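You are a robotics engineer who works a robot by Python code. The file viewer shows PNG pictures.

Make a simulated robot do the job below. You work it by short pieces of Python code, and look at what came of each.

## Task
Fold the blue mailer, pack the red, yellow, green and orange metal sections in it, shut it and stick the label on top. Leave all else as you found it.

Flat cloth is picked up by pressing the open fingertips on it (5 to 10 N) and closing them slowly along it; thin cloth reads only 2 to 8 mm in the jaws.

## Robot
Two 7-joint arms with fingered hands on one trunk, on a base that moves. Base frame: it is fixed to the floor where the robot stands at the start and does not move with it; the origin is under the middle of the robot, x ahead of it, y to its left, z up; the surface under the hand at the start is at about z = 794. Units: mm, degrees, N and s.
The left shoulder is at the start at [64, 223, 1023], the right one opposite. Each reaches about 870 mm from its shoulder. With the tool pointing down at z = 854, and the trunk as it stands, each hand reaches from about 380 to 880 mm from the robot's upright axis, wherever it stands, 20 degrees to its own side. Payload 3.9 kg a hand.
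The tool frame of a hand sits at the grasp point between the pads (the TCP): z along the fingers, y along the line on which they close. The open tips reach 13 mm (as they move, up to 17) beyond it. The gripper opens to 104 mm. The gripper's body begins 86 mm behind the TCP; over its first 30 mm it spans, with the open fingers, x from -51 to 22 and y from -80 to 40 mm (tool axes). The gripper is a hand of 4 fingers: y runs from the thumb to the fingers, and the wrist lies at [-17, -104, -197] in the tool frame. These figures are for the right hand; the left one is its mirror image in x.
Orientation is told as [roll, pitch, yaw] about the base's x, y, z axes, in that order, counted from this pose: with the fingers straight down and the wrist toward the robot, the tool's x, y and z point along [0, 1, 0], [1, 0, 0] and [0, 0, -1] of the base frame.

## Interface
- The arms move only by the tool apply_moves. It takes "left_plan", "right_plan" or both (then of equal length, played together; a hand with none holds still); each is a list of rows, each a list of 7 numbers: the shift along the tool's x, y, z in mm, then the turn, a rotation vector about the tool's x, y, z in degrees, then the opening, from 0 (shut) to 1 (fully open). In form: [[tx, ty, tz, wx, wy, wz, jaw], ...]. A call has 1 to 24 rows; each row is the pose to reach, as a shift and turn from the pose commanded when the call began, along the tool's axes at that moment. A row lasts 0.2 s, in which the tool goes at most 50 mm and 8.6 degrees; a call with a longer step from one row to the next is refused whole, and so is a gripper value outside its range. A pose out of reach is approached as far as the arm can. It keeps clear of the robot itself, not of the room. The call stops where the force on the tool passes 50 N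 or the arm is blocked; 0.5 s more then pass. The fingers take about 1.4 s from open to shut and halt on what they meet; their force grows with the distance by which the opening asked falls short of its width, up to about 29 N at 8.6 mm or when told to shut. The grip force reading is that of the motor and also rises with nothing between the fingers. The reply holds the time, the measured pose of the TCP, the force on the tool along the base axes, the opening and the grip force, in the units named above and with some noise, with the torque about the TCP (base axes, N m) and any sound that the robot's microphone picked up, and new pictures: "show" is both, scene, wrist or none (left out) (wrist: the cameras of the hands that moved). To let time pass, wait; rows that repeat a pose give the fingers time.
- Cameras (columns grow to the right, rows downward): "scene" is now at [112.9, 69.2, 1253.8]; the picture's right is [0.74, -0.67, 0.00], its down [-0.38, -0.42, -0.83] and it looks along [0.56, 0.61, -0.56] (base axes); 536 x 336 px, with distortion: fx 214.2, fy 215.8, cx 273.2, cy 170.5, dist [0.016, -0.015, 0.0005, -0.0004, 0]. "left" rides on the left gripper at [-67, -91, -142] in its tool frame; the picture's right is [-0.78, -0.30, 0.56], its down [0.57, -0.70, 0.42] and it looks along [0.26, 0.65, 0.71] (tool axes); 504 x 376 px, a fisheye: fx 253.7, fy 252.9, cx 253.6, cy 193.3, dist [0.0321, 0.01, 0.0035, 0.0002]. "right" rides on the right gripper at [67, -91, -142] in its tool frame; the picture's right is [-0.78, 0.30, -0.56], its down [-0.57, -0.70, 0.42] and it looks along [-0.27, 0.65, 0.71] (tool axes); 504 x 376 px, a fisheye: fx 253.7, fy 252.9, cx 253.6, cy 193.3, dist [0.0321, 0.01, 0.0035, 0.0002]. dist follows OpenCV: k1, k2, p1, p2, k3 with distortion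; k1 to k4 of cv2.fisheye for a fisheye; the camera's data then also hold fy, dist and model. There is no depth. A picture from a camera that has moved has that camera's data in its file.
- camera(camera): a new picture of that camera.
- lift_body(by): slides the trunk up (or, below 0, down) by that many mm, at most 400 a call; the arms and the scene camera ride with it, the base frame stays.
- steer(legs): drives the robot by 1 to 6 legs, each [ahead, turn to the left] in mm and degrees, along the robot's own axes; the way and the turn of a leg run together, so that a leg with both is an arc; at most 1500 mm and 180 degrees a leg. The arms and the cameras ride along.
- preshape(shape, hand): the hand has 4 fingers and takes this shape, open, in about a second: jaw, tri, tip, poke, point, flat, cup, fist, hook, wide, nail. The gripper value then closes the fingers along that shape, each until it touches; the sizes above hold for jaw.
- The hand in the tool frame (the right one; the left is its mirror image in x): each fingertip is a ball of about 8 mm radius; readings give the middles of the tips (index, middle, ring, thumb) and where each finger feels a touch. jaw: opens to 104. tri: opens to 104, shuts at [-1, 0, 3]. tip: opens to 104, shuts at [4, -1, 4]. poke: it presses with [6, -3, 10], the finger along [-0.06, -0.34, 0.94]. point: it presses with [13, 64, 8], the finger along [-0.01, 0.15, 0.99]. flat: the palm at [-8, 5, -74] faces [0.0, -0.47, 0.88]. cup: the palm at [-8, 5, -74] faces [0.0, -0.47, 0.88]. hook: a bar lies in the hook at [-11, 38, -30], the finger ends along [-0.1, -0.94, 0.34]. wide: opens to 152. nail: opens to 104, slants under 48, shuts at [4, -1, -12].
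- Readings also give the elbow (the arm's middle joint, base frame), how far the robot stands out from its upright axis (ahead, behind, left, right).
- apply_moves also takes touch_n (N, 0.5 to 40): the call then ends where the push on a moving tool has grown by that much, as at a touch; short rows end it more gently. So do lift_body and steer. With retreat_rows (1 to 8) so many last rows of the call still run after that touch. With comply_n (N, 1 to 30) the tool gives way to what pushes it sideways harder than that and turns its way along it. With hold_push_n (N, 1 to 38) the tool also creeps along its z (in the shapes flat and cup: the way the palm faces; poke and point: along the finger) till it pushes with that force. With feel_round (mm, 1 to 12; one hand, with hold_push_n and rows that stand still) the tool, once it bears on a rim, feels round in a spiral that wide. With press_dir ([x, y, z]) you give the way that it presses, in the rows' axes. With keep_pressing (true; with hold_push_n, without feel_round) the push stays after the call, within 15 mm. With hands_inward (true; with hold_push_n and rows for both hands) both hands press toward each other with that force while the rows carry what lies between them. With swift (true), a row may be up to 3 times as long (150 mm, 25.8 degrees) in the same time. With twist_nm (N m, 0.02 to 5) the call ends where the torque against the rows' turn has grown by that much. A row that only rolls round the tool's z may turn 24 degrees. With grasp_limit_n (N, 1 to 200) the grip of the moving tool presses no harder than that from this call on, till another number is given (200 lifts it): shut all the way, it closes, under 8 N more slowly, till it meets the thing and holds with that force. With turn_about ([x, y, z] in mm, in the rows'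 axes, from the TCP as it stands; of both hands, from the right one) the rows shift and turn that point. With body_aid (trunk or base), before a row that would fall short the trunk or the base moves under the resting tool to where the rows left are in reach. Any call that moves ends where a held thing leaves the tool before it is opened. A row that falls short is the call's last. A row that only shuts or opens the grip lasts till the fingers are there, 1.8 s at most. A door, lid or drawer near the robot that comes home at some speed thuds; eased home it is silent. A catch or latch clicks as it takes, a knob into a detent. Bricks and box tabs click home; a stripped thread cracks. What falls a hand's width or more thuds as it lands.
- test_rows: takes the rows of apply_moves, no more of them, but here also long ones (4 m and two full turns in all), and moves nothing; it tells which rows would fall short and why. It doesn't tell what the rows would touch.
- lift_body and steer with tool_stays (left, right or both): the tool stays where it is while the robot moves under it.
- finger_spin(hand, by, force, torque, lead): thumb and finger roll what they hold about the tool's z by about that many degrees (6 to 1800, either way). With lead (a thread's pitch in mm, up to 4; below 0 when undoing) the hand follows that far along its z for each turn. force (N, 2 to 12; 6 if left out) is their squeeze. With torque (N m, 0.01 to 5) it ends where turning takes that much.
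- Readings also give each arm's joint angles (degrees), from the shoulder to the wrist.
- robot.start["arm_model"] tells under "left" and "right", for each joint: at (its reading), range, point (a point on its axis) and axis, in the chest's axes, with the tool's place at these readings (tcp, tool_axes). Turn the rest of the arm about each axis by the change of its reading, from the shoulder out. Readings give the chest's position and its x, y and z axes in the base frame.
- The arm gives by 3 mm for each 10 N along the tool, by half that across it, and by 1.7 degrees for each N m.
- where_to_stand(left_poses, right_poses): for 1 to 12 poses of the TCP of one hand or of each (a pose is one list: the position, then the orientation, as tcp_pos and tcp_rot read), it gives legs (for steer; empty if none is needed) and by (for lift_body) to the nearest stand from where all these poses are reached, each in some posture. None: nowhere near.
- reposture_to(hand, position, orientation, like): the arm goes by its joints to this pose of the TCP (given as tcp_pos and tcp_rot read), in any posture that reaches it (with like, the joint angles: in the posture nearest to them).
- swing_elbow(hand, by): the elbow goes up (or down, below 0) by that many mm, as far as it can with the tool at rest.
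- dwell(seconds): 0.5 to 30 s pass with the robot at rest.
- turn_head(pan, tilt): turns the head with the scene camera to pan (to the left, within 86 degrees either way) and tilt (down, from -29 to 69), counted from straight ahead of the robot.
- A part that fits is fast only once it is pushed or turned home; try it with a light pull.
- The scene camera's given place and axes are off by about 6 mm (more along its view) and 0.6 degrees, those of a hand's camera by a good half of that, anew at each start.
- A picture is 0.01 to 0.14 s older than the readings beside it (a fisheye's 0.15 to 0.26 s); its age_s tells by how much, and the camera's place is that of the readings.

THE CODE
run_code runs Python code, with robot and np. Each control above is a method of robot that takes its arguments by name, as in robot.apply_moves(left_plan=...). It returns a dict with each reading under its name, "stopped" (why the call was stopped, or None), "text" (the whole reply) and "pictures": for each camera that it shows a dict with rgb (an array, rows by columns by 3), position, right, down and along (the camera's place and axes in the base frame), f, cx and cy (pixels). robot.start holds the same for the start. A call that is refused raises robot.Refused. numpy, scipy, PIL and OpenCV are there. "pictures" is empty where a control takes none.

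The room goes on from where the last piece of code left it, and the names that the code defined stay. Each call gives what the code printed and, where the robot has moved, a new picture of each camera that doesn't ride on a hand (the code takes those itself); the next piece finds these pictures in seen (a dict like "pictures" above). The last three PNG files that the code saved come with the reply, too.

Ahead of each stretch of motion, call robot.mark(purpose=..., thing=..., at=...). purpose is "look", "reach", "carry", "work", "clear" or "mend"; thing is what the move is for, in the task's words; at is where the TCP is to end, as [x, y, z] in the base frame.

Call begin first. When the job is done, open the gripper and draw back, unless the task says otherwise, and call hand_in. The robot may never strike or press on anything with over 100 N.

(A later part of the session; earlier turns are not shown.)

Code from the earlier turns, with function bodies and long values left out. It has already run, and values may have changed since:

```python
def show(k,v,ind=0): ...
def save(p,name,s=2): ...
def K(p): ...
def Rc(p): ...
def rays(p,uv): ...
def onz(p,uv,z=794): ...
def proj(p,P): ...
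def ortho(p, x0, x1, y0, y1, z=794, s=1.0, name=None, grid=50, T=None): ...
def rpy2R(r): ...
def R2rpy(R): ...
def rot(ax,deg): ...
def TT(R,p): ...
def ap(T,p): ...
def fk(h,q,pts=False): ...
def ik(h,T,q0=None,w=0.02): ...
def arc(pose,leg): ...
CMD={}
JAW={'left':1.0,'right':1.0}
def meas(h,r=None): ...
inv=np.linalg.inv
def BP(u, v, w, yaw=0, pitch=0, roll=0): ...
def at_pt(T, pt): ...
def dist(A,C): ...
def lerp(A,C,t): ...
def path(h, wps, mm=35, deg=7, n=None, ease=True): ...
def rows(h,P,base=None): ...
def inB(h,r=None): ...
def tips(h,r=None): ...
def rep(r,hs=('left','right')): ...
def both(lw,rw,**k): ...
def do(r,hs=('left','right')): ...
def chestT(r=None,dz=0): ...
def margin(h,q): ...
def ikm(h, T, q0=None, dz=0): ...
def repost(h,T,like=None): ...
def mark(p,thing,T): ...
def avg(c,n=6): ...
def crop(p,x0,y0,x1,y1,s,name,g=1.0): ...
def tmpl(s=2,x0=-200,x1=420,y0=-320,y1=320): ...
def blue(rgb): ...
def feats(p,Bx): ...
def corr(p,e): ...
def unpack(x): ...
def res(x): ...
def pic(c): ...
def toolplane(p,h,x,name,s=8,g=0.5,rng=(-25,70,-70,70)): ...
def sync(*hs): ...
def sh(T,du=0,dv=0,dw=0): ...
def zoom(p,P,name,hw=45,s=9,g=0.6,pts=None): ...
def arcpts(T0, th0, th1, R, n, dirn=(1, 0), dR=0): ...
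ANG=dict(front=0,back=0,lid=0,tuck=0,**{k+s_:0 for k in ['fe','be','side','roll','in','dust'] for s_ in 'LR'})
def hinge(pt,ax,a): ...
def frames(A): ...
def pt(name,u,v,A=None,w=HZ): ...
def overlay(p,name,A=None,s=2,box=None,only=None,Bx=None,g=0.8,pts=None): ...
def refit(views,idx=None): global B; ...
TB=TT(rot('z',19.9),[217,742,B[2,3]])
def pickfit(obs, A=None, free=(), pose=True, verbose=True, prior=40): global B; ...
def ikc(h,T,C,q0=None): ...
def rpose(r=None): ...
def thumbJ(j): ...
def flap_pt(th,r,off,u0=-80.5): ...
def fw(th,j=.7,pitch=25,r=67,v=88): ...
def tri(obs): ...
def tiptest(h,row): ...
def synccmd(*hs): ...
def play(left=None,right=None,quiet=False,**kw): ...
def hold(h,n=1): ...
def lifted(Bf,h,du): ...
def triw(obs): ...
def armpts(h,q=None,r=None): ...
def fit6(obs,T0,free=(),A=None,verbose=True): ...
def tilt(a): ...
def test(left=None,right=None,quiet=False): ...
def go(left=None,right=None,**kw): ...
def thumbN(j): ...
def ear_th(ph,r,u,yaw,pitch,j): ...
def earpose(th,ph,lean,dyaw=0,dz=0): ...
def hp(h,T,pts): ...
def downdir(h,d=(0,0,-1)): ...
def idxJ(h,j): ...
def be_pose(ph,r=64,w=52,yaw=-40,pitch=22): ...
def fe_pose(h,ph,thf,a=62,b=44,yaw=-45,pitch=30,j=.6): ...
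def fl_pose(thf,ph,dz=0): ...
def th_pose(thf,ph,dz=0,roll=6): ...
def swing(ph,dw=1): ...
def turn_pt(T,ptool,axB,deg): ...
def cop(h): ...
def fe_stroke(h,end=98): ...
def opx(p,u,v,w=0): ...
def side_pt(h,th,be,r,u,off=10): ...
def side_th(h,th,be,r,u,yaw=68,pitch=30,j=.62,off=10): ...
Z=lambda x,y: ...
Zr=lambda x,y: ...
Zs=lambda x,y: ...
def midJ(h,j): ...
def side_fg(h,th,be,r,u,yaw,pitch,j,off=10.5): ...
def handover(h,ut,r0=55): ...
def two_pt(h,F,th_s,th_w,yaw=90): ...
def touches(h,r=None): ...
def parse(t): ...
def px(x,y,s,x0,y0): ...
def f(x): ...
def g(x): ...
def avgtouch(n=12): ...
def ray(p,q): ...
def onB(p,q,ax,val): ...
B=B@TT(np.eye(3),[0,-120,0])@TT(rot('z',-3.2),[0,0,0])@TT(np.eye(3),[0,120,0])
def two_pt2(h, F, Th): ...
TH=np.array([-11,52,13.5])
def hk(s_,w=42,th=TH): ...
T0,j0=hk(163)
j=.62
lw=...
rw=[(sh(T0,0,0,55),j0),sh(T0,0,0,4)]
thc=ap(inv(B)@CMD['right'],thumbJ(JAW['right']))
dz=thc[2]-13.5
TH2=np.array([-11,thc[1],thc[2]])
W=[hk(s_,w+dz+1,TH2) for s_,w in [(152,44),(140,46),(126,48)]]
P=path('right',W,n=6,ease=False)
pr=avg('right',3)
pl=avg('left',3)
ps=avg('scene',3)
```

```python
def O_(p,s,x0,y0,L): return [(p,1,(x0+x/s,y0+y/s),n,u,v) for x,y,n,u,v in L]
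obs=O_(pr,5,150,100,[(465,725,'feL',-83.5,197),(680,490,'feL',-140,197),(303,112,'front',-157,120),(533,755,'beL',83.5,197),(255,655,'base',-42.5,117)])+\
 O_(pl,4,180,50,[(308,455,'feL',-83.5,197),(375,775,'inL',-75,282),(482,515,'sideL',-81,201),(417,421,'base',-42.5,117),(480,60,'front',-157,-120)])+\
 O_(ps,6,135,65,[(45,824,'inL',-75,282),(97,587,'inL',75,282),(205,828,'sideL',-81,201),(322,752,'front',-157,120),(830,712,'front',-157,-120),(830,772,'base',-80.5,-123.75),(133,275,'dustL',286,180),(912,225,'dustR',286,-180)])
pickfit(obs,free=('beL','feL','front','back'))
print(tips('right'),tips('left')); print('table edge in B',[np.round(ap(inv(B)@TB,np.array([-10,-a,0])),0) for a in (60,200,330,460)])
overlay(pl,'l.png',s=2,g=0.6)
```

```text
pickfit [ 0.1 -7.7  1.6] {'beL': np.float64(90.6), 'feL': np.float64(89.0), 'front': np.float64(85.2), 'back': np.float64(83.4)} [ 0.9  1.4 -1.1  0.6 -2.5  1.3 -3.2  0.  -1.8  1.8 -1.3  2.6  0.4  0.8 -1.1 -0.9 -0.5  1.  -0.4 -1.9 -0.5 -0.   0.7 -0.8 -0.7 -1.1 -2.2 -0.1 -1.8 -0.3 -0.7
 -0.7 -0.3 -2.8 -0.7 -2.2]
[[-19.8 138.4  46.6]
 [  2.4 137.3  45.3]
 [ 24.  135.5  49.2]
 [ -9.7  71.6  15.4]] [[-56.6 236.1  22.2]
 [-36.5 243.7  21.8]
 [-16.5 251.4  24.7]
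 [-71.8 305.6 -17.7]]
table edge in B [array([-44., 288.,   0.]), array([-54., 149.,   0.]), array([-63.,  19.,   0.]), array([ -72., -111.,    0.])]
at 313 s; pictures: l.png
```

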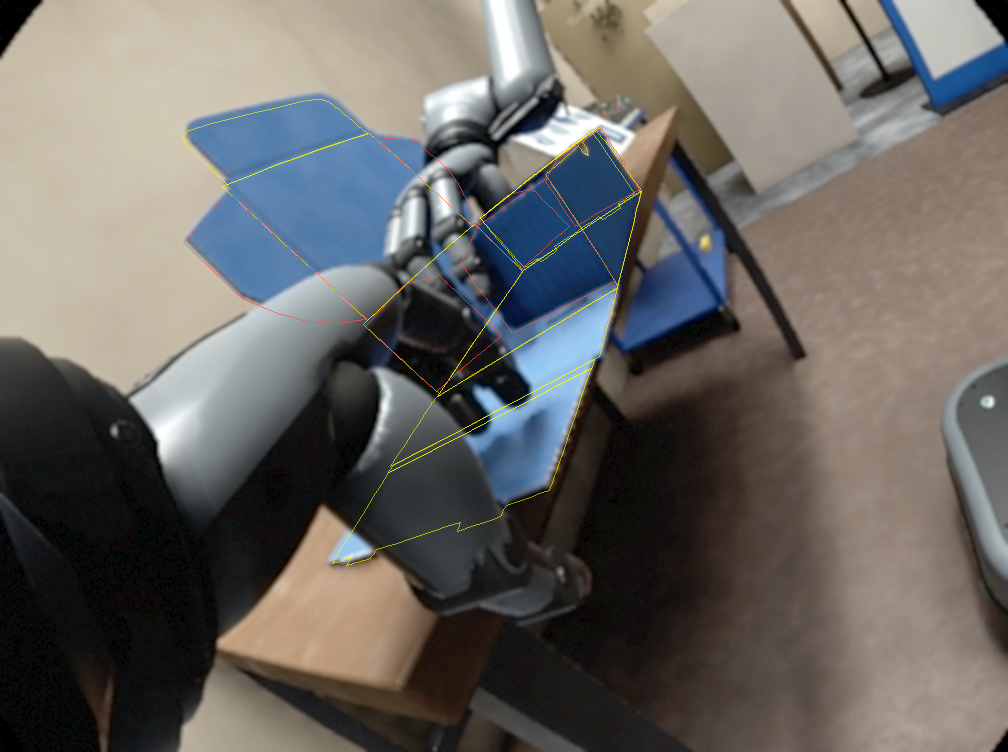

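```python
def lag(P,k=1,j0=None):
    # the fingers answer sooner than the arm: send their values k rows later
    js=[P[0][1] if j0 is None else j0]*k+[j for _,j in P]; Ts=[T for T,_ in P]+[P[-1][0]]*k
    return list(zip(Ts,js))
j=.62
W=[at_pt(BP(-70,290,-17,-68,30),thumbJ(j)),at_pt(BP(-66,273,-16,-68,30),thumbJ(j))]
W+=[side_th('left',t,0,np.interp(t,[0,25,55,90],[65,64,57,58]),np.interp(t,[0,9,35],[-66,-66,-50]),yaw=np.interp(t,[0,55],[68,72]),pitch=np.interp(t,[0,20,55],[30,30,40]),j=np.interp(t,[0,20,55],[.62,.62,.52])) for t in range(0,56,5)]
mark('work','blue mailer: left side wall',W[-1][0])
P=path('left',W,mm=14); print(len(P)); r=go(left=P); rep(r,('right',)); print(tips('left'),touches('left'),touches('right'))
ANG.update(sideL=55)
pr=avg('right',3); pl=avg('left',3); ps=avg('scene',3)
overlay(pr,'r.png',s=2,g=0.6); overlay(pl,'l.png',s=2,g=0.5); overlay(ps,'s.png',s=5,box=(110,65,300,215))
```

```text
15
t 317.6 stopped: None
  > left_touch: [-, -, -, [-2.2, -32.1, 3.1]]
  > right_still pressing with: 12
  > right_touch: [[14.9, 32.4, -33.1], -, -, [4.9, -31.6, 11.7]]
  > left joints allow a turn about the tool's z of: [130.0, -70.0]
  left B [-43.7 187.8 137.4] [  0.2 -39.7 -72.2] F [ 0.6  0.5 -0.8] M [2. 1. 1.] w 56.6 gf 0.2 err [2.1 0.3] q [-18  66   9 104 143 -64 -87]
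t 317.6 stopped: None
  > left_touch: [-, -, -, [-2.2, -32.1, 3.1]]
  > right_still pressing with: 12
  > right_touch: [[14.9, 32.4, -33.1], -, -, [4.9, -31.6, 11.7]]
  > left joints allow a turn about the tool's z of: [130.0, -70.0]
  right B [-8.8 94.8 27.8] [  0.1 -25.5  88.3] F [-1.6 -2.7 12.6] M [-33.   5.   1.] w 42.2 gf 1.3 err [2.9 0.2] q [  82   15 -119   77   57   22   27]
[[-44.3 156.6 156.8]
 [-23.9 162.9 156.7]
 [ -4.5 173.6 159.5]
 [-52.1 214.7 110. ]] [(3, array([-52.7, 208.7, 114.5]))] [(0, array([-23.2, 110.2,  71.6])), (3, array([-14.4,  71.5,   3.6]))]
at 318 s; pictures: scene, r.png, l.png, s.png
```

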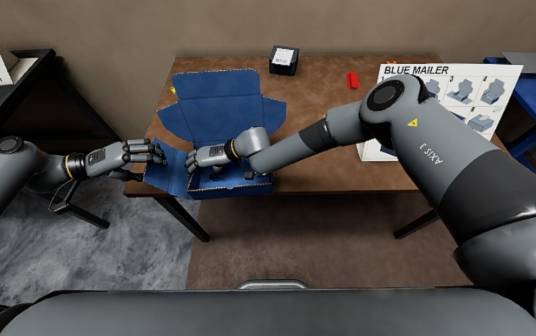

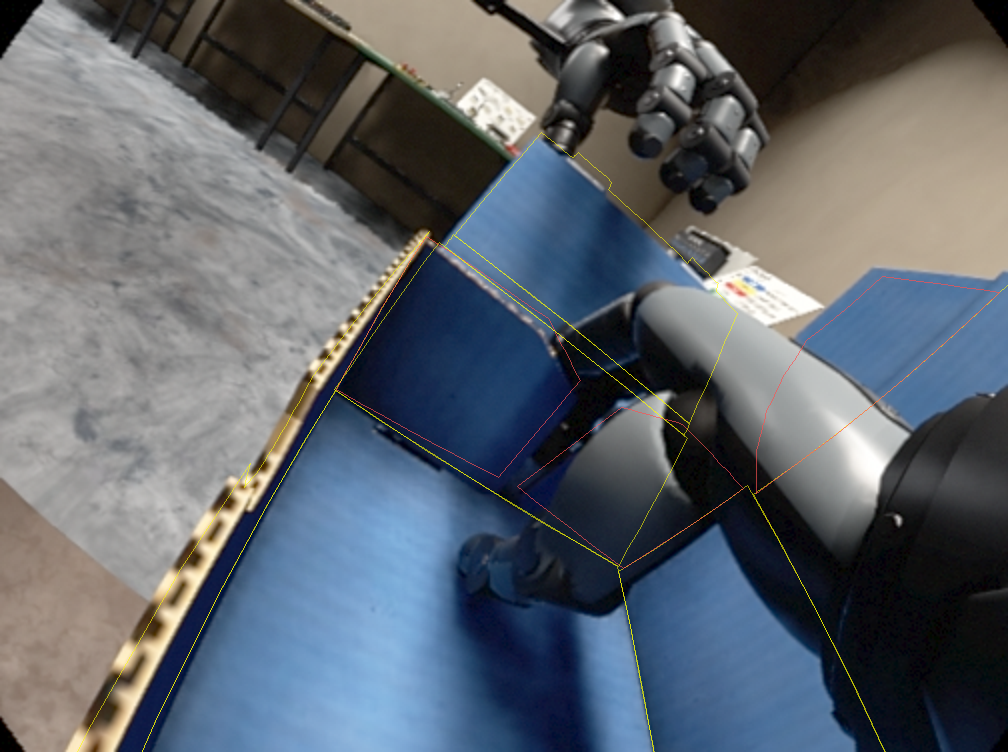

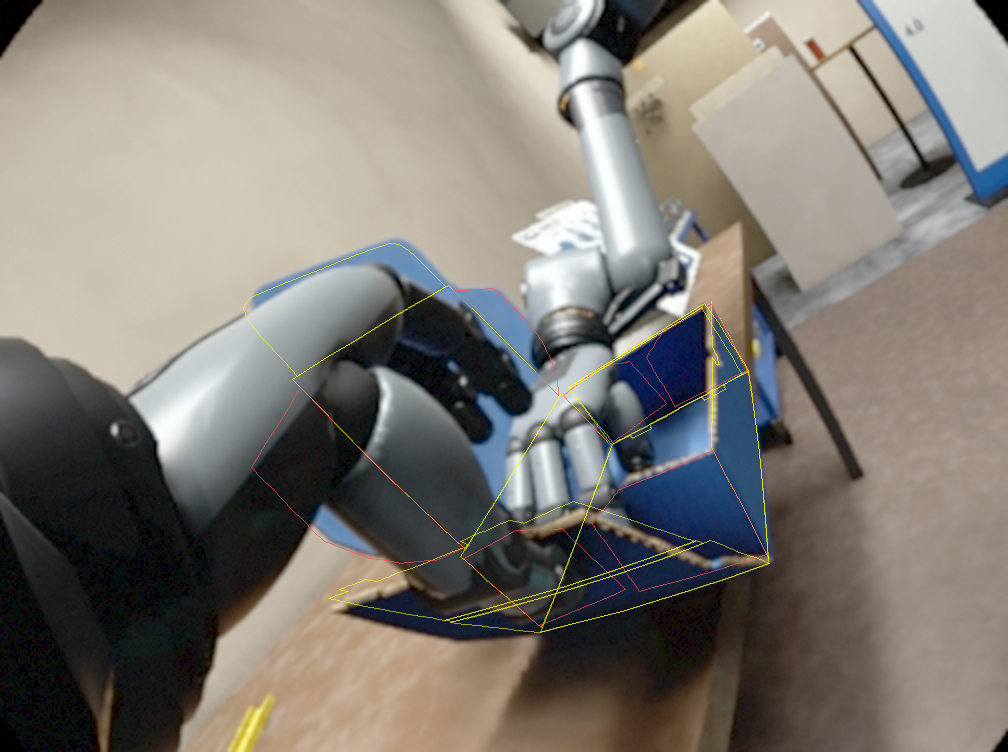

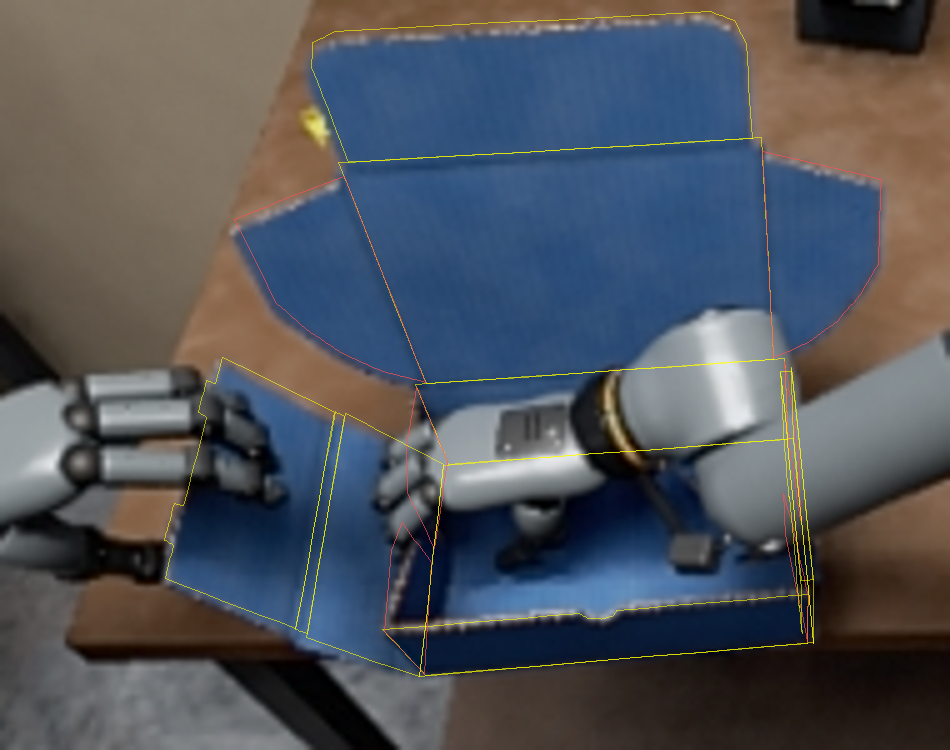

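```python
def lth(t,b=0,r_=57,u=-50,yaw=72,pitch=40,j=.52): return side_th('left',t,b,r_,u,yaw=yaw,pitch=pitch,j=j)
synccmd('right'); JAW['right']=0.45
TRo,jo=two_pt2('right',(0,137,55),(-9,66,12)); print(jo,(inv(B)@TRo)[:3,3])
r=go(left=path('left',[lth(63,pitch=42)],n=3,ease=False),right=path('right',[(TRo,jo)],n=3,ease=False)); print(tips('right'),touches('right'))
TRb=BP(-5,-48,20,90,0)
rw=[(sh(TRo,0,-3,32),jo),(sh(TRo,0,-35,52),0.45),(BP(-6,-25,70,90,8),0.12),(BP(-5,-46,38,90,0),0.0),(TRb,0.0)]
PR=path('right',rw,mm=28)
PL=path('left',[lth(56,pitch=42)],n=2,ease=False)
mark('reach','blue mailer: base, to hold it down',TRb)
r=go(left=PL,right=PR,quiet=True)
r=play(right=hold('right',5),hold_push_n=16,press_dir=downdir('right'),keep_pressing=True); rep(r,('left',)); print(tips('right'),touches('right'),touches('left'))
pr=avg('right',3); pl=avg('left',3); ps=avg('scene',3)
overlay(pr,'r.png',s=2,g=0.6); overlay(pl,'l.png',s=2,g=0.5); overlay(ps,'s.png',s=5,box=(110,65,300,215))
```

```text
0.6425702790124497 [ -9.  100.4  36.1]
t 318.7 stopped: None
  > left_touch: [-, -, -, [-2.3, -27.1, 4.7]]
  > right_touch: [-, -, -, [3.8, -45.4, 12.2]]
  > left joints allow a turn about the tool's z of: [130.0, -70.0]
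  > right joints allow a turn about the tool's z of: [60.0, -60.0]
  left B [-42.  174.9 147.9] [  0.4 -42.  -72.4] F [-0.3  0.6 -0.2] M [-2.  4.  3.] w 53.6 gf 0.0 err [1.7 0.3] q [-19  62  11 106 141 -64 -85]
  right B [ -9.7 101.8  39. ] [  0.  -31.2  90. ] F [0.8 0.8 6.1] M [-15.   2.   1.] w 66.3 gf 0.2 err [3.3 0. ] q [  80   15 -118   75   56   28   26]
[[-20.5 138.4  56.8]
 [  1.4 139.   56.9]
 [ 23.4 137.3  60.1]
 [-10.3  68.2  14.7]] [(3, array([-13.5,  69.3,   5. ]))]
t 323.3 stopped: None
  > left_mean force: [-0.24, -0.19, 0.12]
  > right_mean force: [-1.41, 2.83, 12.61]
  > right_still pressing with: 16
  > right joints allow a turn about the tool's z of: [190.0, -80.0]
  right B [ -5.  -45.2  16.1] [ 0.3 -0.8 90.2] F [-0.3  4.3 13.3] M [17. 16. -7.] w 0.1 gf 29.1 err [7.8 0.9] q [ 102   20 -140   89   50   20   44]
t 323.3 stopped: None
  > left_mean force: [-0.24, -0.19, 0.12]
  > right_mean force: [-1.41, 2.83, 12.61]
  > right_still pressing with: 16
  > right joints allow a turn about the tool's z of: [190.0, -80.0]
  left B [-41.4 187.3 139.9] [  0.4 -41.9 -72.5] F [-0.4  0.1  0.2] M [ 1. -0.  1.] w 53.9 gf 0.1 err [1.5 0.4] q [-18  62  12 104 141 -66 -86]
[[-12.4 -37.3  12.2]
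 [  6.3 -42.1  13.3]
 [ 25.2 -41.6  15. ]
 [ -4.7 -44.2  14.5]] [] []
at 323 s; pictures: scene, r.png, l.png, s.png
```

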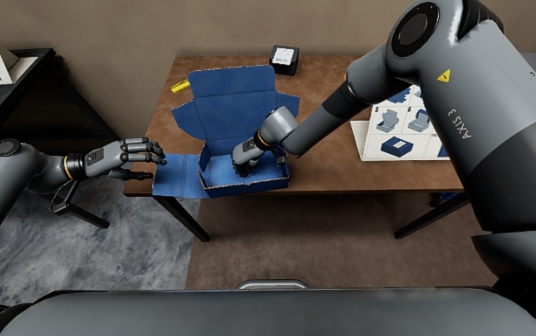

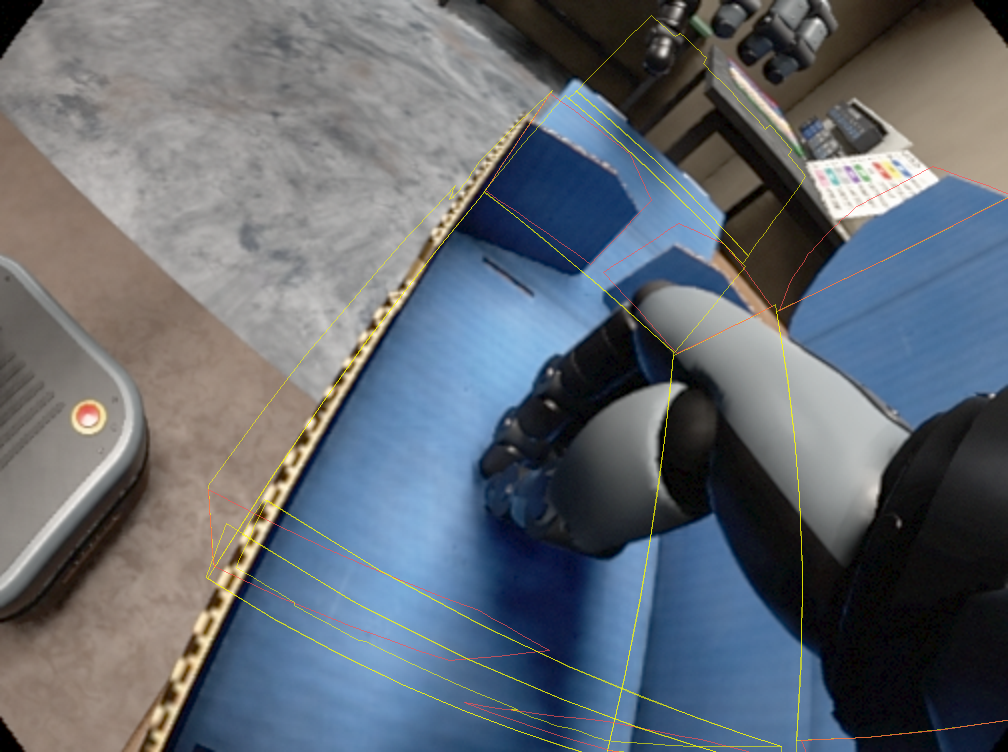

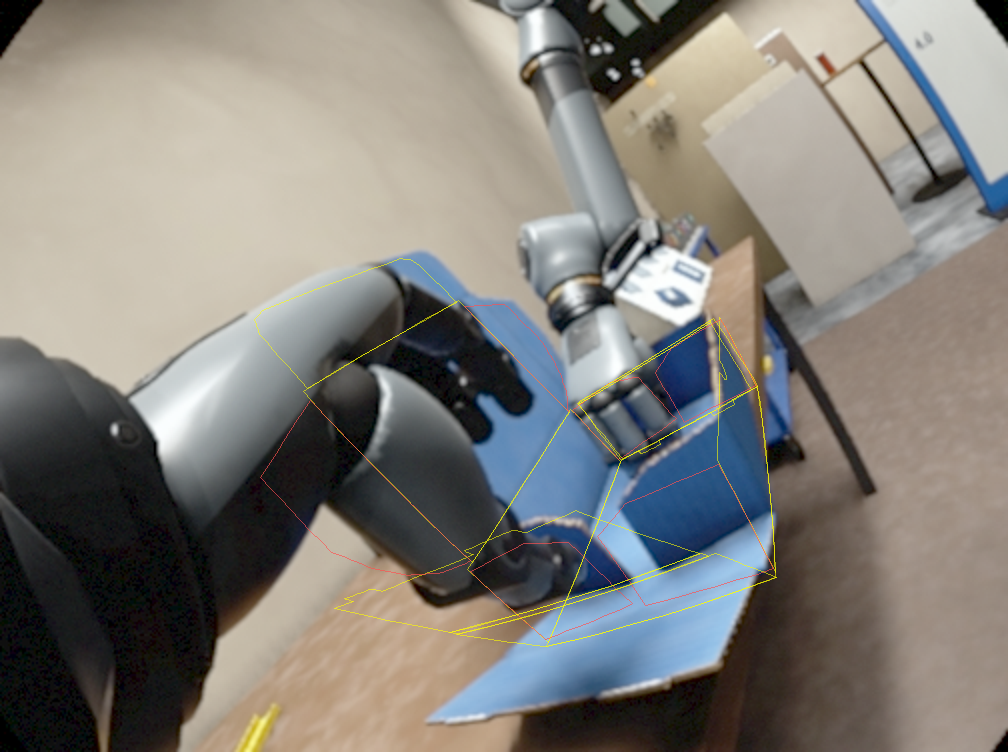

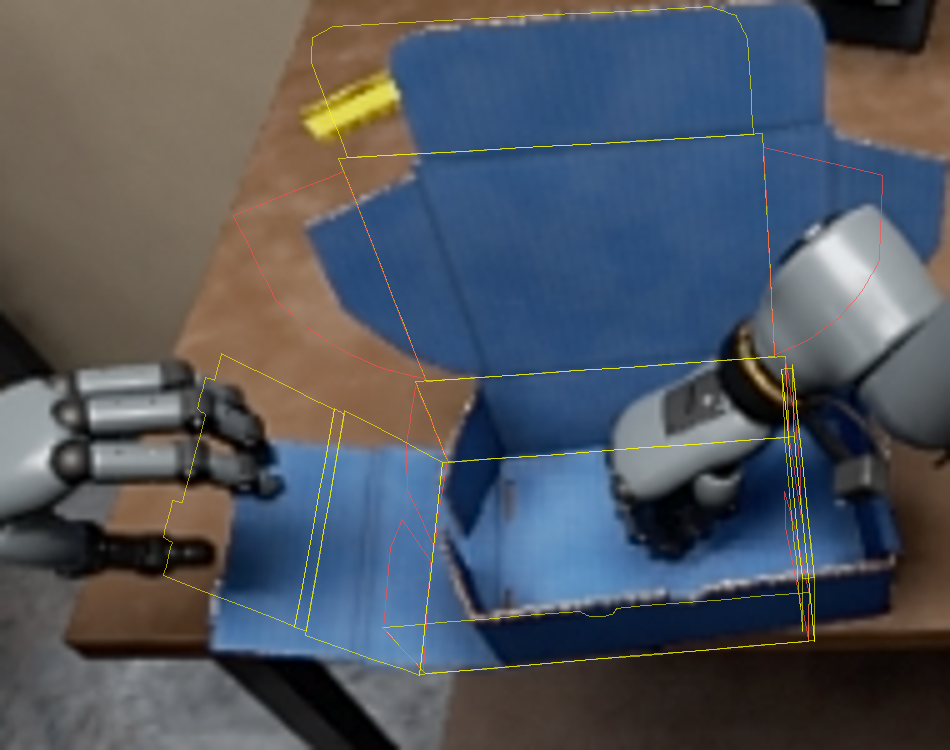

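```python
obs=O_(pr,2,0,0,[(578,274,'feL',-83.5,197),(636,211,'feL',-140,197),(527,117,'front',-157,120),(605,295,'beL',83.5,197),(508,276,'base',-42.5,117),(570,80,'inL',-75,282),(725,215,'inL',75,282)])+\
 O_(pl,2,0,0,[(657,562,'feL',-83.5,197),(428,721,'inL',75,282),(722,660,'inL',-75,282),(751,587,'sideL',-81,201),(715,410,'front',-157,120),(775,513,'base',-80.5,123.75)])+\
 O_(ps,5,110,65,[(213,648,'inL',-75,282),(477,613,'front',-157,120),(893,565,'front',-157,-120),(890,612,'base',-80.5,-123.75),(307,228,'dustL',286,180),(948,160,'dustR',286,-180),(510,497,'base',42.5,117),(500,668,'base',-80.5,123.75)])
ANG.update(sideL=20,feL=75,beL=75,rollL=2,inL=2)
pickfit(obs,free=('beL','feL','front','back','sideL','inL'))
print(tips('right'),tips('left')); print('table edge in B',[np.round(ap(inv(B)@TB,np.array([-10,-a,0])),0) for a in (60,200,330,460)])
overlay(pr,'r.png',s=2,g=0.6); overlay(pl,'l.png',s=2,g=0.5); overlay(ps,'s.png',s=5,box=(125,55,315,205))
```

```text
pickfit [  8.3 -46.4   3.5] {'beL': np.float64(61.2), 'feL': np.float64(72.3), 'front': np.float64(84.0), 'back': np.float64(87.1), 'sideL': np.float64(15.6), 'inL': np.float64(10.7)} [ 0.1  2.8  2.4 -0.1 -1.7 -1.1 -0.9 -1.8 -0.3  2.5  0.9  1.4 -1.9  1.4 -0.1  4.9 -0.5 -0.2 -3.   0.6  7.5 -3.9  2.  -0.  -2.6  1.9  0.5  0.  -0.6  1.  -0.1
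 -0.7 -0.3 -0.5 -1.1 -0.2  0.3  0.1  0.1  0.4  0.1 -0.9]
[[-20.1  10.3  12.2]
 [ -1.7   4.4  13.3]
 [ 17.2   3.8  15. ]
 [-12.8   3.   14.5]] [[-38.2 206.  160.4]
 [-17.3 210.9 160.3]
 [  2.6 220.4 163. ]
 [-41.8 260.1 112.6]]
table edge in B [array([-32., 337.,   0.]), array([-50., 199.,   0.]), array([-67.,  70.,   0.]), array([-84., -59.,   0.])]
at 323 s; pictures: r.png, l.png, s.png
```

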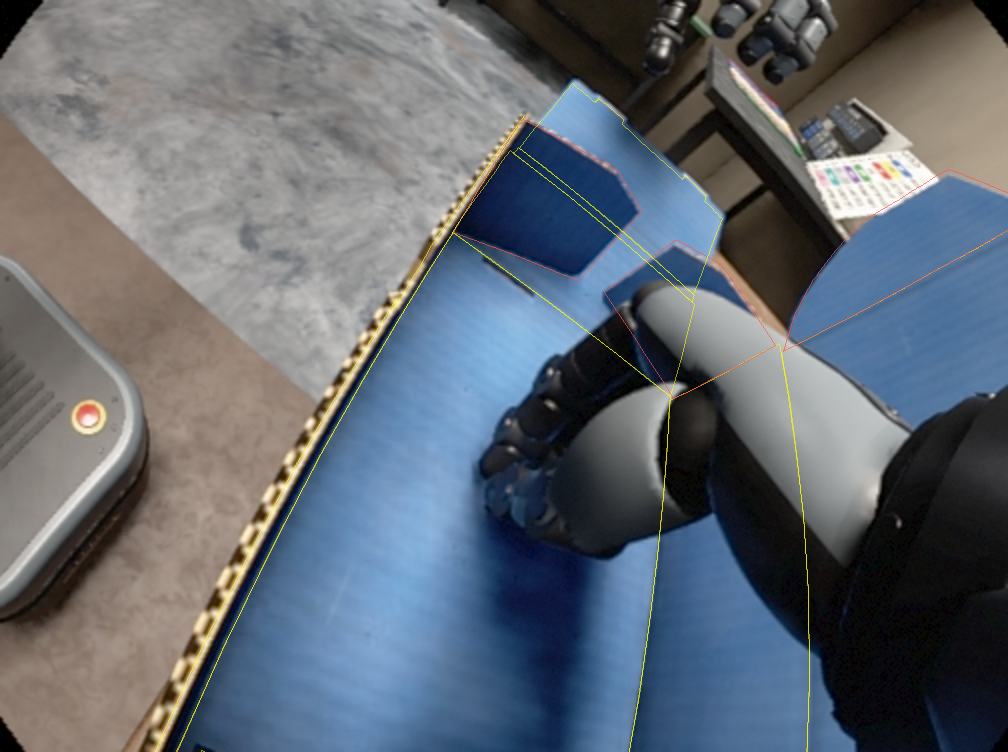

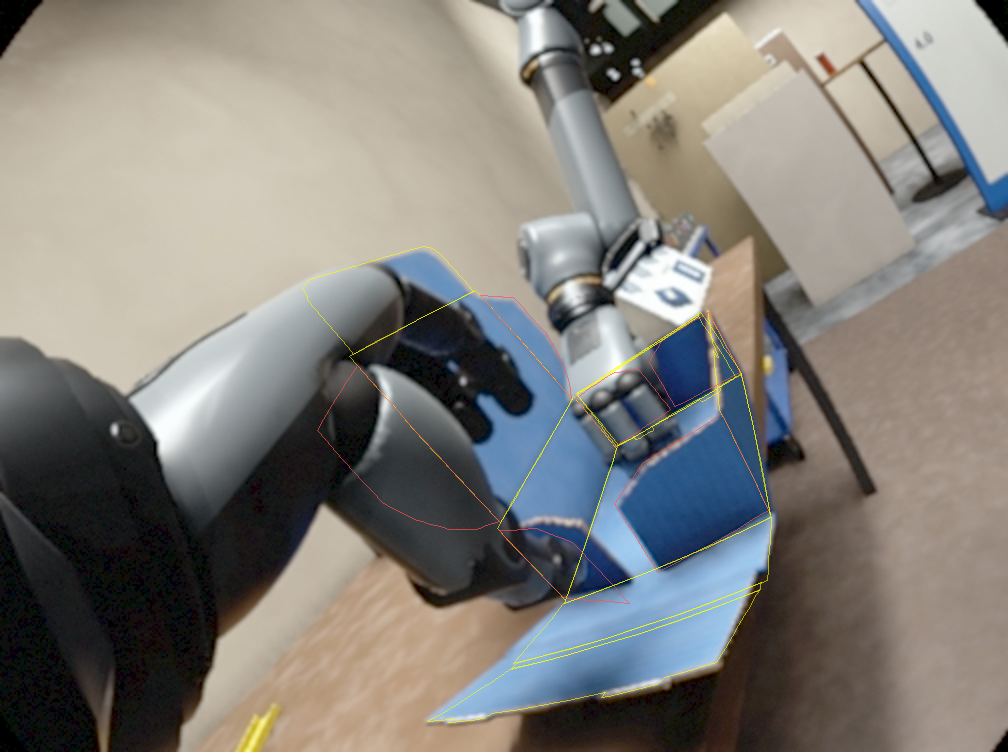

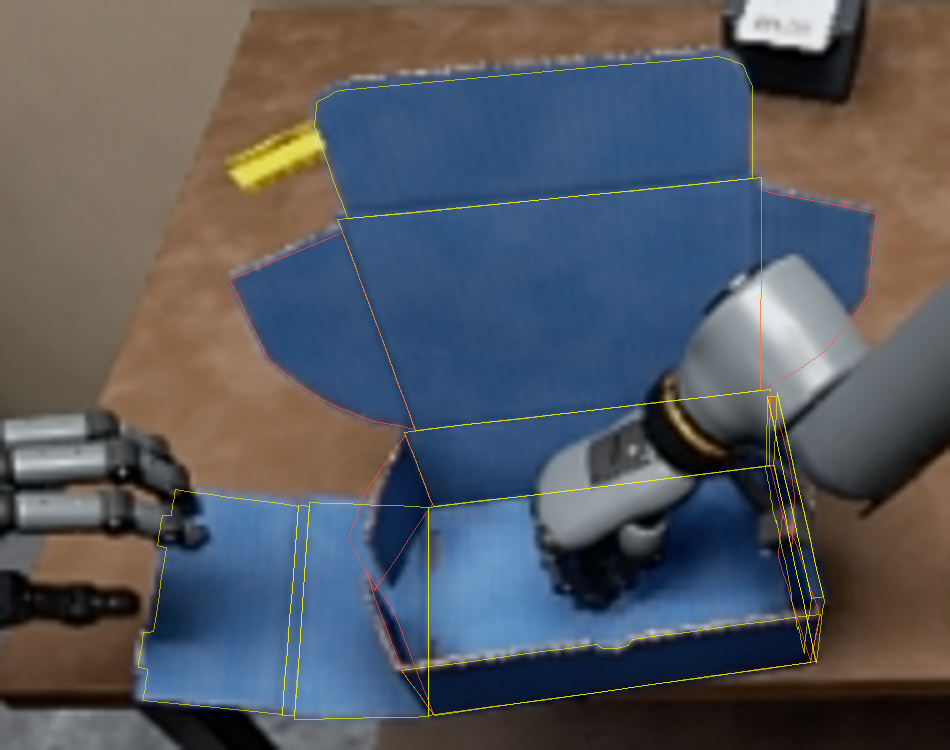

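```python
ANG.update(sideL=17,rollL=4,inL=4,beL=66,back=85)
TH=np.array([-11,55,13.5]); T0,j0=hk(166,42,TH)
def lq(t,b,r_,pitch,j,off=10,u=-25,yaw=85): return side_th('left',t,b,r_,u,yaw=yaw,pitch=pitch,j=j,off=off)
L0=lq(17,8,61,48,.45,off=14); print(np.round(ap(inv(B)@L0[0],thumbJ(.45))))
lw=[(at_pt(BP(-35,292,85,-78,44),thumbJ(.5)),.5),(at_pt(BP(-27,298,45,-84,48),thumbJ(.45)),.45),(sh(L0[0],0,22,0),.45),L0]
rw=[(sh(meas('right'),0,3,18),0.1),(BP(-9,55,80,90,9),0.65),(sh(T0,0,-8,58),j0),(sh(T0,0,0,45),j0),sh(T0,0,0,3)]
mark('mend','blue mailer: left ears and left side wall',T0)
r=go(**both(lw,rw,mm=24),quiet=True); print(touches('right'),touches('left'))
r=play(right=hold('right',3),hold_push_n=10,press_dir=downdir('right'),quiet=True); print(tips('right'),touches('right'))
thc=ap(inv(B)@CMD['right'],thumbJ(JAW['right'])); dz=thc[2]-13.5
W=[hk(s_,w+dz+1,np.array([-11,thc[1]+d_,thc[2]])) for s_,w,d_ in [(154,44,1),(141,46,2),(128,48,3)]]
P=path('right',W,n=6,ease=False)
r=go(right=P+[P[-1]],hold_push_n=10,press_dir=downdir('right'),keep_pressing=True); print(tips('right'),touches('right'),tips('left'))
pr=avg('right',3); pl=avg('left',3); ps=avg('scene',3)
ANG.update(feL=92,beL=92)
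overlay(pr,'r.png',s=2,g=0.6); overlay(pl,'l.png',s=2,g=0.5); overlay(ps,'s.png',s=5,box=(125,55,315,205))
```

```text
[-25. 265.  40.]
[(0, array([-28.7, 173.4,  40.5])), (2, array([ 28.1, 170.1,  47.8]))] [(3, array([-29.6, 298.7,  69.6]))]
[[-21.7 167.2  37.8]
 [  1.7 168.4  38. ]
 [ 24.5 165.5  40.9]
 [ -9.8  53.8  11.2]] [(2, array([ 30.8, 173.4,  43.7])), (3, array([-12.7,  48. ,   3.4]))]
t 328.8 stopped: None
  > left_touch: [-, -, -, [-2.5, -29.5, -31.8]]
  > right_still pressing with: 10
  > right_touch: [-, -, -, [5.0, -41.0, 12.3]]
  > right joints allow a turn about the tool's z of: [20.0, -70.0]
  right B [-10.4  95.1  32.7] [ -0.1 -27.   90.4] F [-0.1  3.1 12.1] M [-33.  10.  -4.] w 64.0 gf 0.0 err [6.3 0.4] q [  85   20 -125   78   51   33   30]
[[-20.6 131.1  46. ]
 [  0.3 131.3  47.4]
 [ 22.3 129.6  50.1]
 [-10.6  62.2  14. ]] [(3, array([-15.2,  64.1,   3.1]))] [[-32.8 221.4  86.5]
 [-11.6 223.6  87.2]
 [  9.3 226.9  90.4]
 [-26.5 263.4  40.4]]
at 329 s; pictures: scene, r.png, l.png, s.png
```

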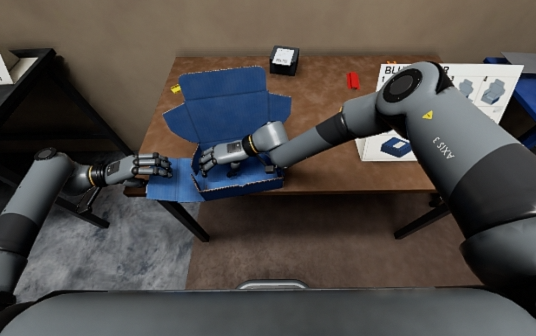

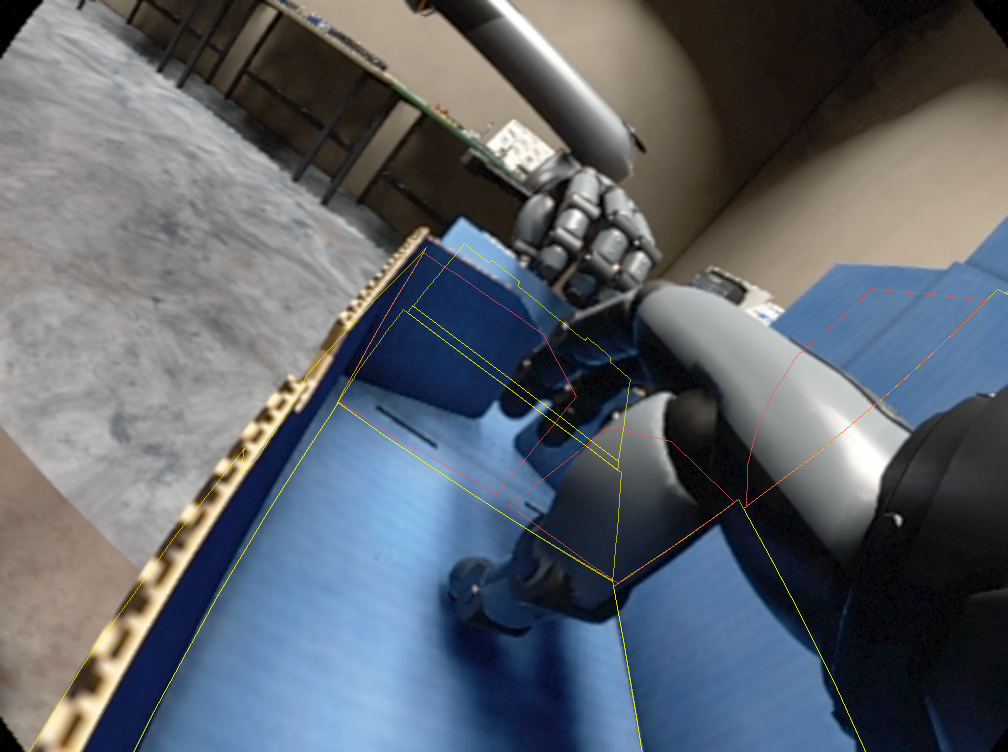

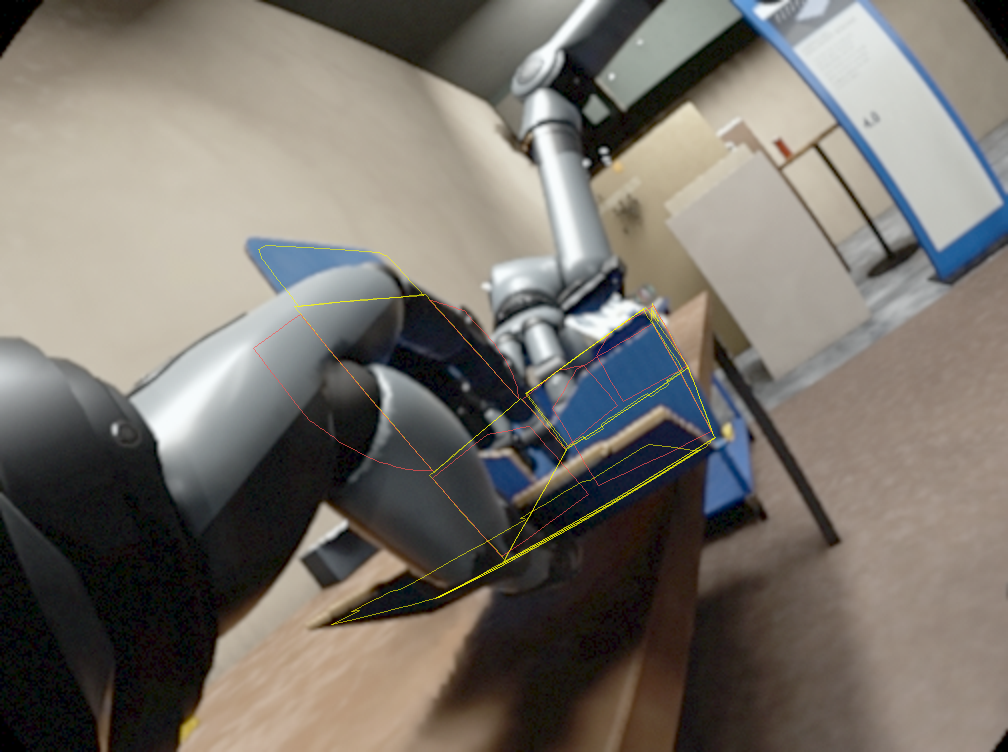

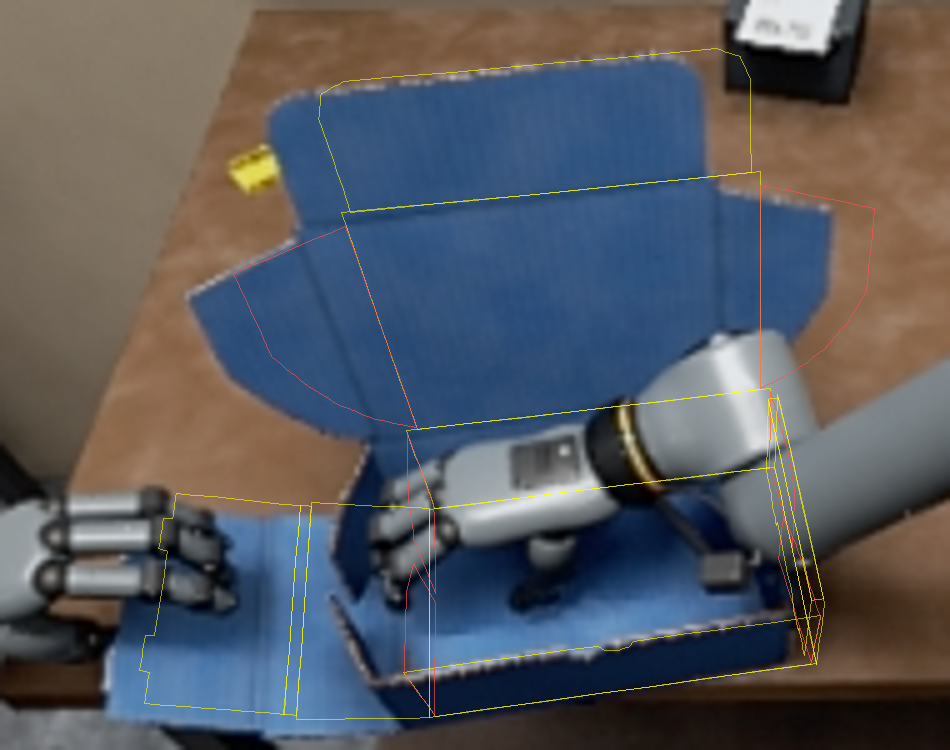

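```python
obs=O_(pr,2,0,0,[(481,417,'feL',-83.5,197),(545,338,'feL',-140,197),(425,230,'front',-157,120),(515,445,'beL',83.5,197),(408,425,'base',-42.5,117),(461,218,'inL',-75,282),(349,375,'base',-79,118.5)])+\
 O_(pl,2,0,0,[(310,627,'inL',75,282),(661,408,'inL',-75,282)])+\
 O_(ps,5,125,55,[(107,717,'inL',-75,282),(375,684,'front',-157,120),(787,618,'front',-157,-120),(787,665,'base',-80.5,-123.75),(188,297,'dustL',286,180),(832,207,'dustR',286,-180),(405,728,'base',-80.5,123.75),(333,598,'feL',-140,197),(335,572,'beL',140,197)])
ANG.update(sideL=20,feL=68,beL=66)
pickfit(obs,free=('beL','feL','front','back','sideL','inL'))
print(tips('right'),tips('left')); print('table edge in B',[np.round(ap(inv(B)@TB,np.array([-10,-a,0])),0) for a in (60,200,330,460)])
overlay(pr,'r.png',s=2,g=0.6); overlay(pl,'l.png',s=2,g=0.5); overlay(ps,'s.png',s=5,box=(125,55,315,205))
for n in ('feL','beL'):
    sg=-1 if n=='feL' else 1
    print(n,[np.round(pt(n,sg*a,b,ANG)) for a,b in [(83.5,197),(140,197),(153.5,172),(155,120)]])
```

```text
pickfit [-1.4 22.9  1.9] {'beL': np.float64(70.1), 'feL': np.float64(69.2), 'front': np.float64(84.6), 'back': np.float64(86.0), 'sideL': np.float64(11.8), 'inL': np.float64(23.7)} [-0.1  1.8  0.3 -1.5 -0.1  0.3 -4.9 -1.4 -0.6  1.8  0.2  1.5 -4.3  3.2 -1.3 -1.6 -0.   1.2  0.6 -0.6 -2.1 -0.4 -0.7 -1.  -0.9 -0.7 -1.7 -1.5 -0.9  0.3 -2.1
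 -0.1 -2.1 -1.9 -1.8 -3.9]
[[-15.5 108.8  46. ]
 [  5.4 108.3  47.4]
 [ 27.3 105.9  50.1]
 [ -7.8  39.6  14. ]] [[-24.8 199.4  86.5]
 [ -3.5 201.   87.2]
 [ 17.5 203.6  90.4]
 [-17.  241.2  40.4]]
table edge in B [array([-20., 315.,   0.]), array([-43., 177.,   0.]), array([-64.,  49.,   0.]), array([-86., -79.,   0.])]
feL [array([ -9., 147.,  11.]), array([-14., 147.,  68.]), array([-39., 138.,  79.]), array([-88., 120.,  76.])]
beL [array([  8., 146.,  10.]), array([ 12., 146.,  66.]), array([ 37., 138.,  78.]), array([ 86., 120.,  76.])]
at 329 s; pictures: r.png, l.png, s.png
```

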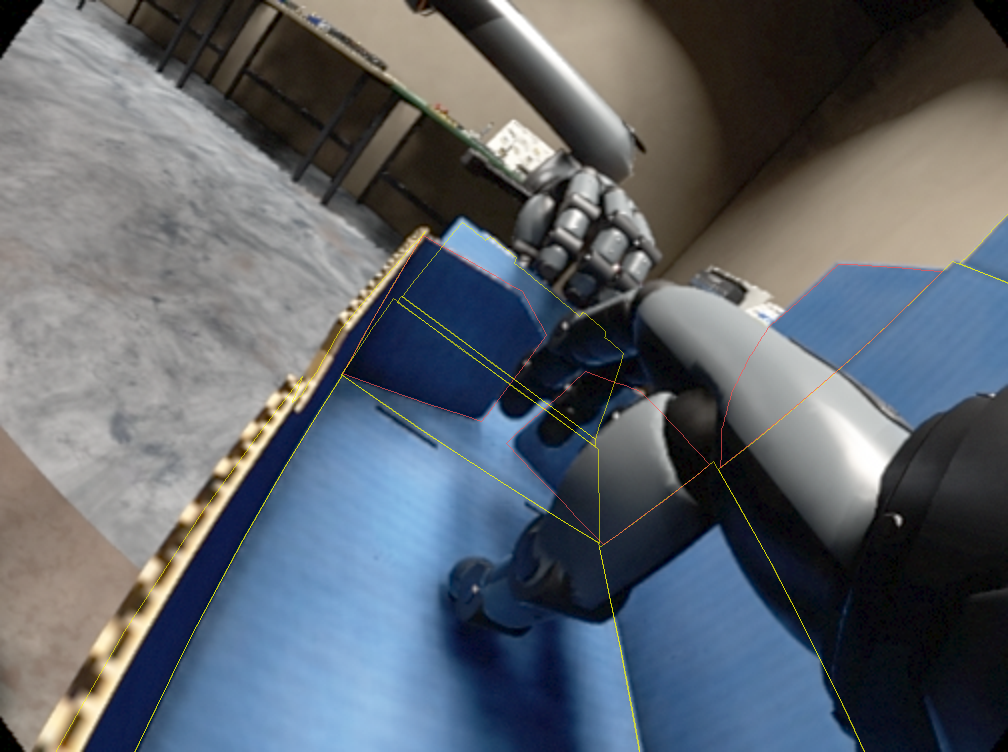

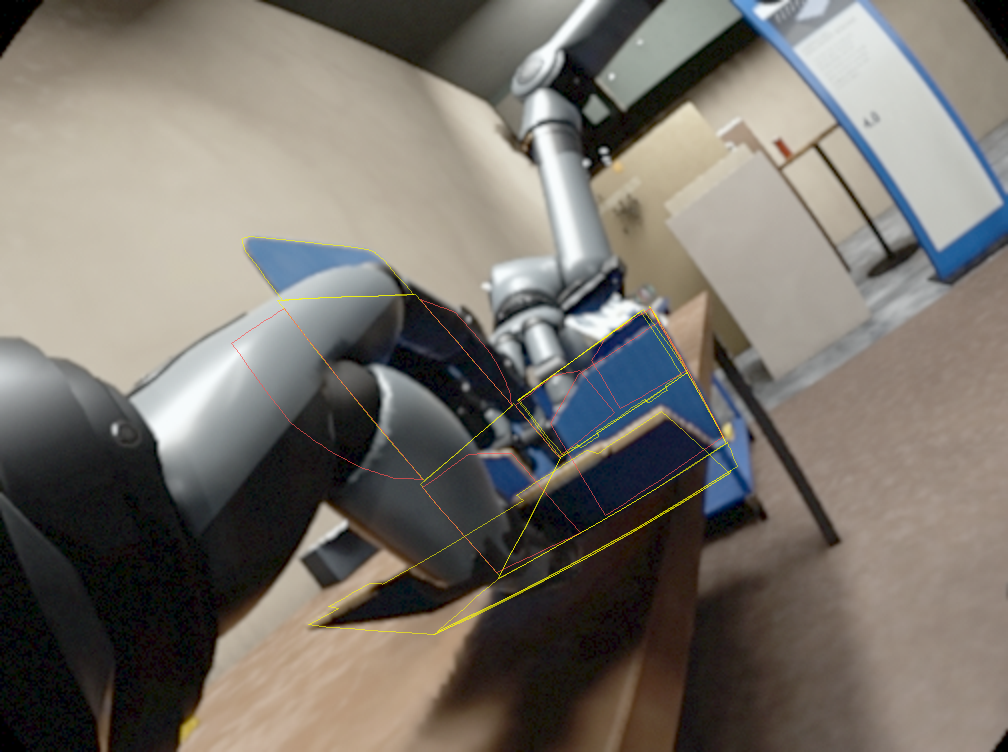

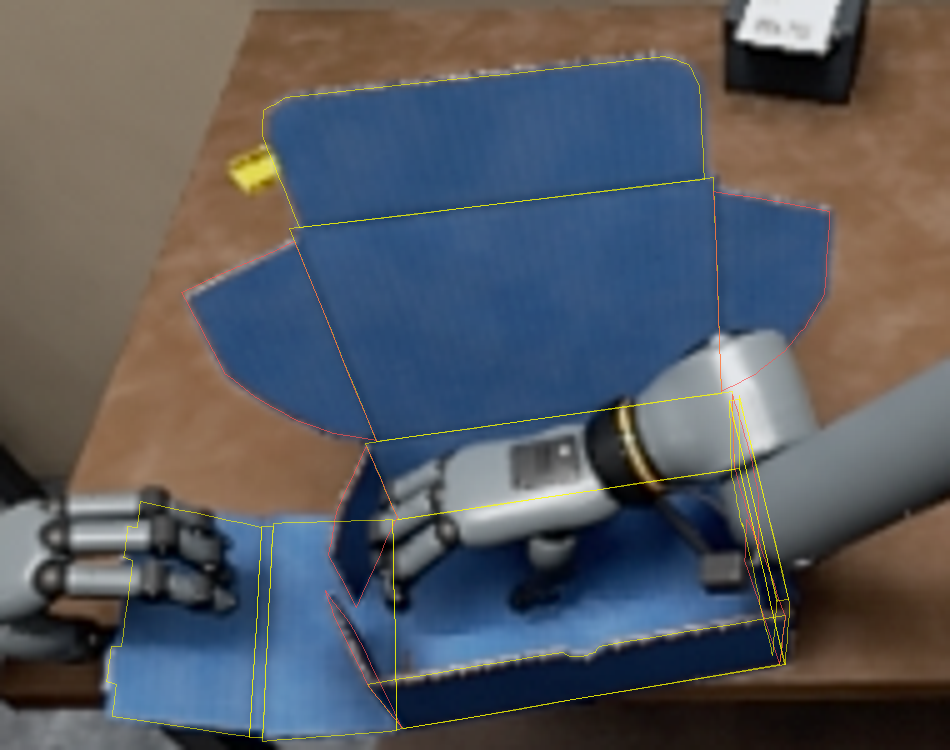

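```python
ANG.update(sideL=18,rollL=5,inL=5)
synccmd('right'); JAW['right']=0.62
TH=np.array([-11,53,13.5]); T0,j0=hk(163,42,TH)
Mr=meas('right')
rw=[sh(Mr,0,0,22),(sh(Mr,0,2,52),0.64),(sh(T0,0,-6,70),j0),(sh(T0,0,0,52),j0),sh(T0,0,0,3)]
L0=lq(18,10,60,48,.42,off=13)
PR=path('right',rw,mm=22); PL=path('left',[L0],n=4)
r=go(left=PL,right=PR,quiet=True); print(touches('right'),touches('left'))
r=play(right=hold('right',3),hold_push_n=10,press_dir=downdir('right'),quiet=True); print(tips('right'),touches('right'))
pr=avg('right',3); ps=avg('scene',3)
overlay(pr,'r.png',s=2,g=0.6); overlay(ps,'s.png',s=5,box=(125,55,315,205))
```

```text
[(0, array([-23. , 133.1,  72.4]))] []
[[-22.9 165.2  36.6]
 [  0.9 164.9  36.6]
 [ 23.9 164.7  40.4]
 [-10.9  54.8  12. ]] [(0, array([-22.7, 132.5,  71.3])), (3, array([-14.8,  47.5,   4.2]))]
at 332 s; pictures: scene, r.png, s.png
```

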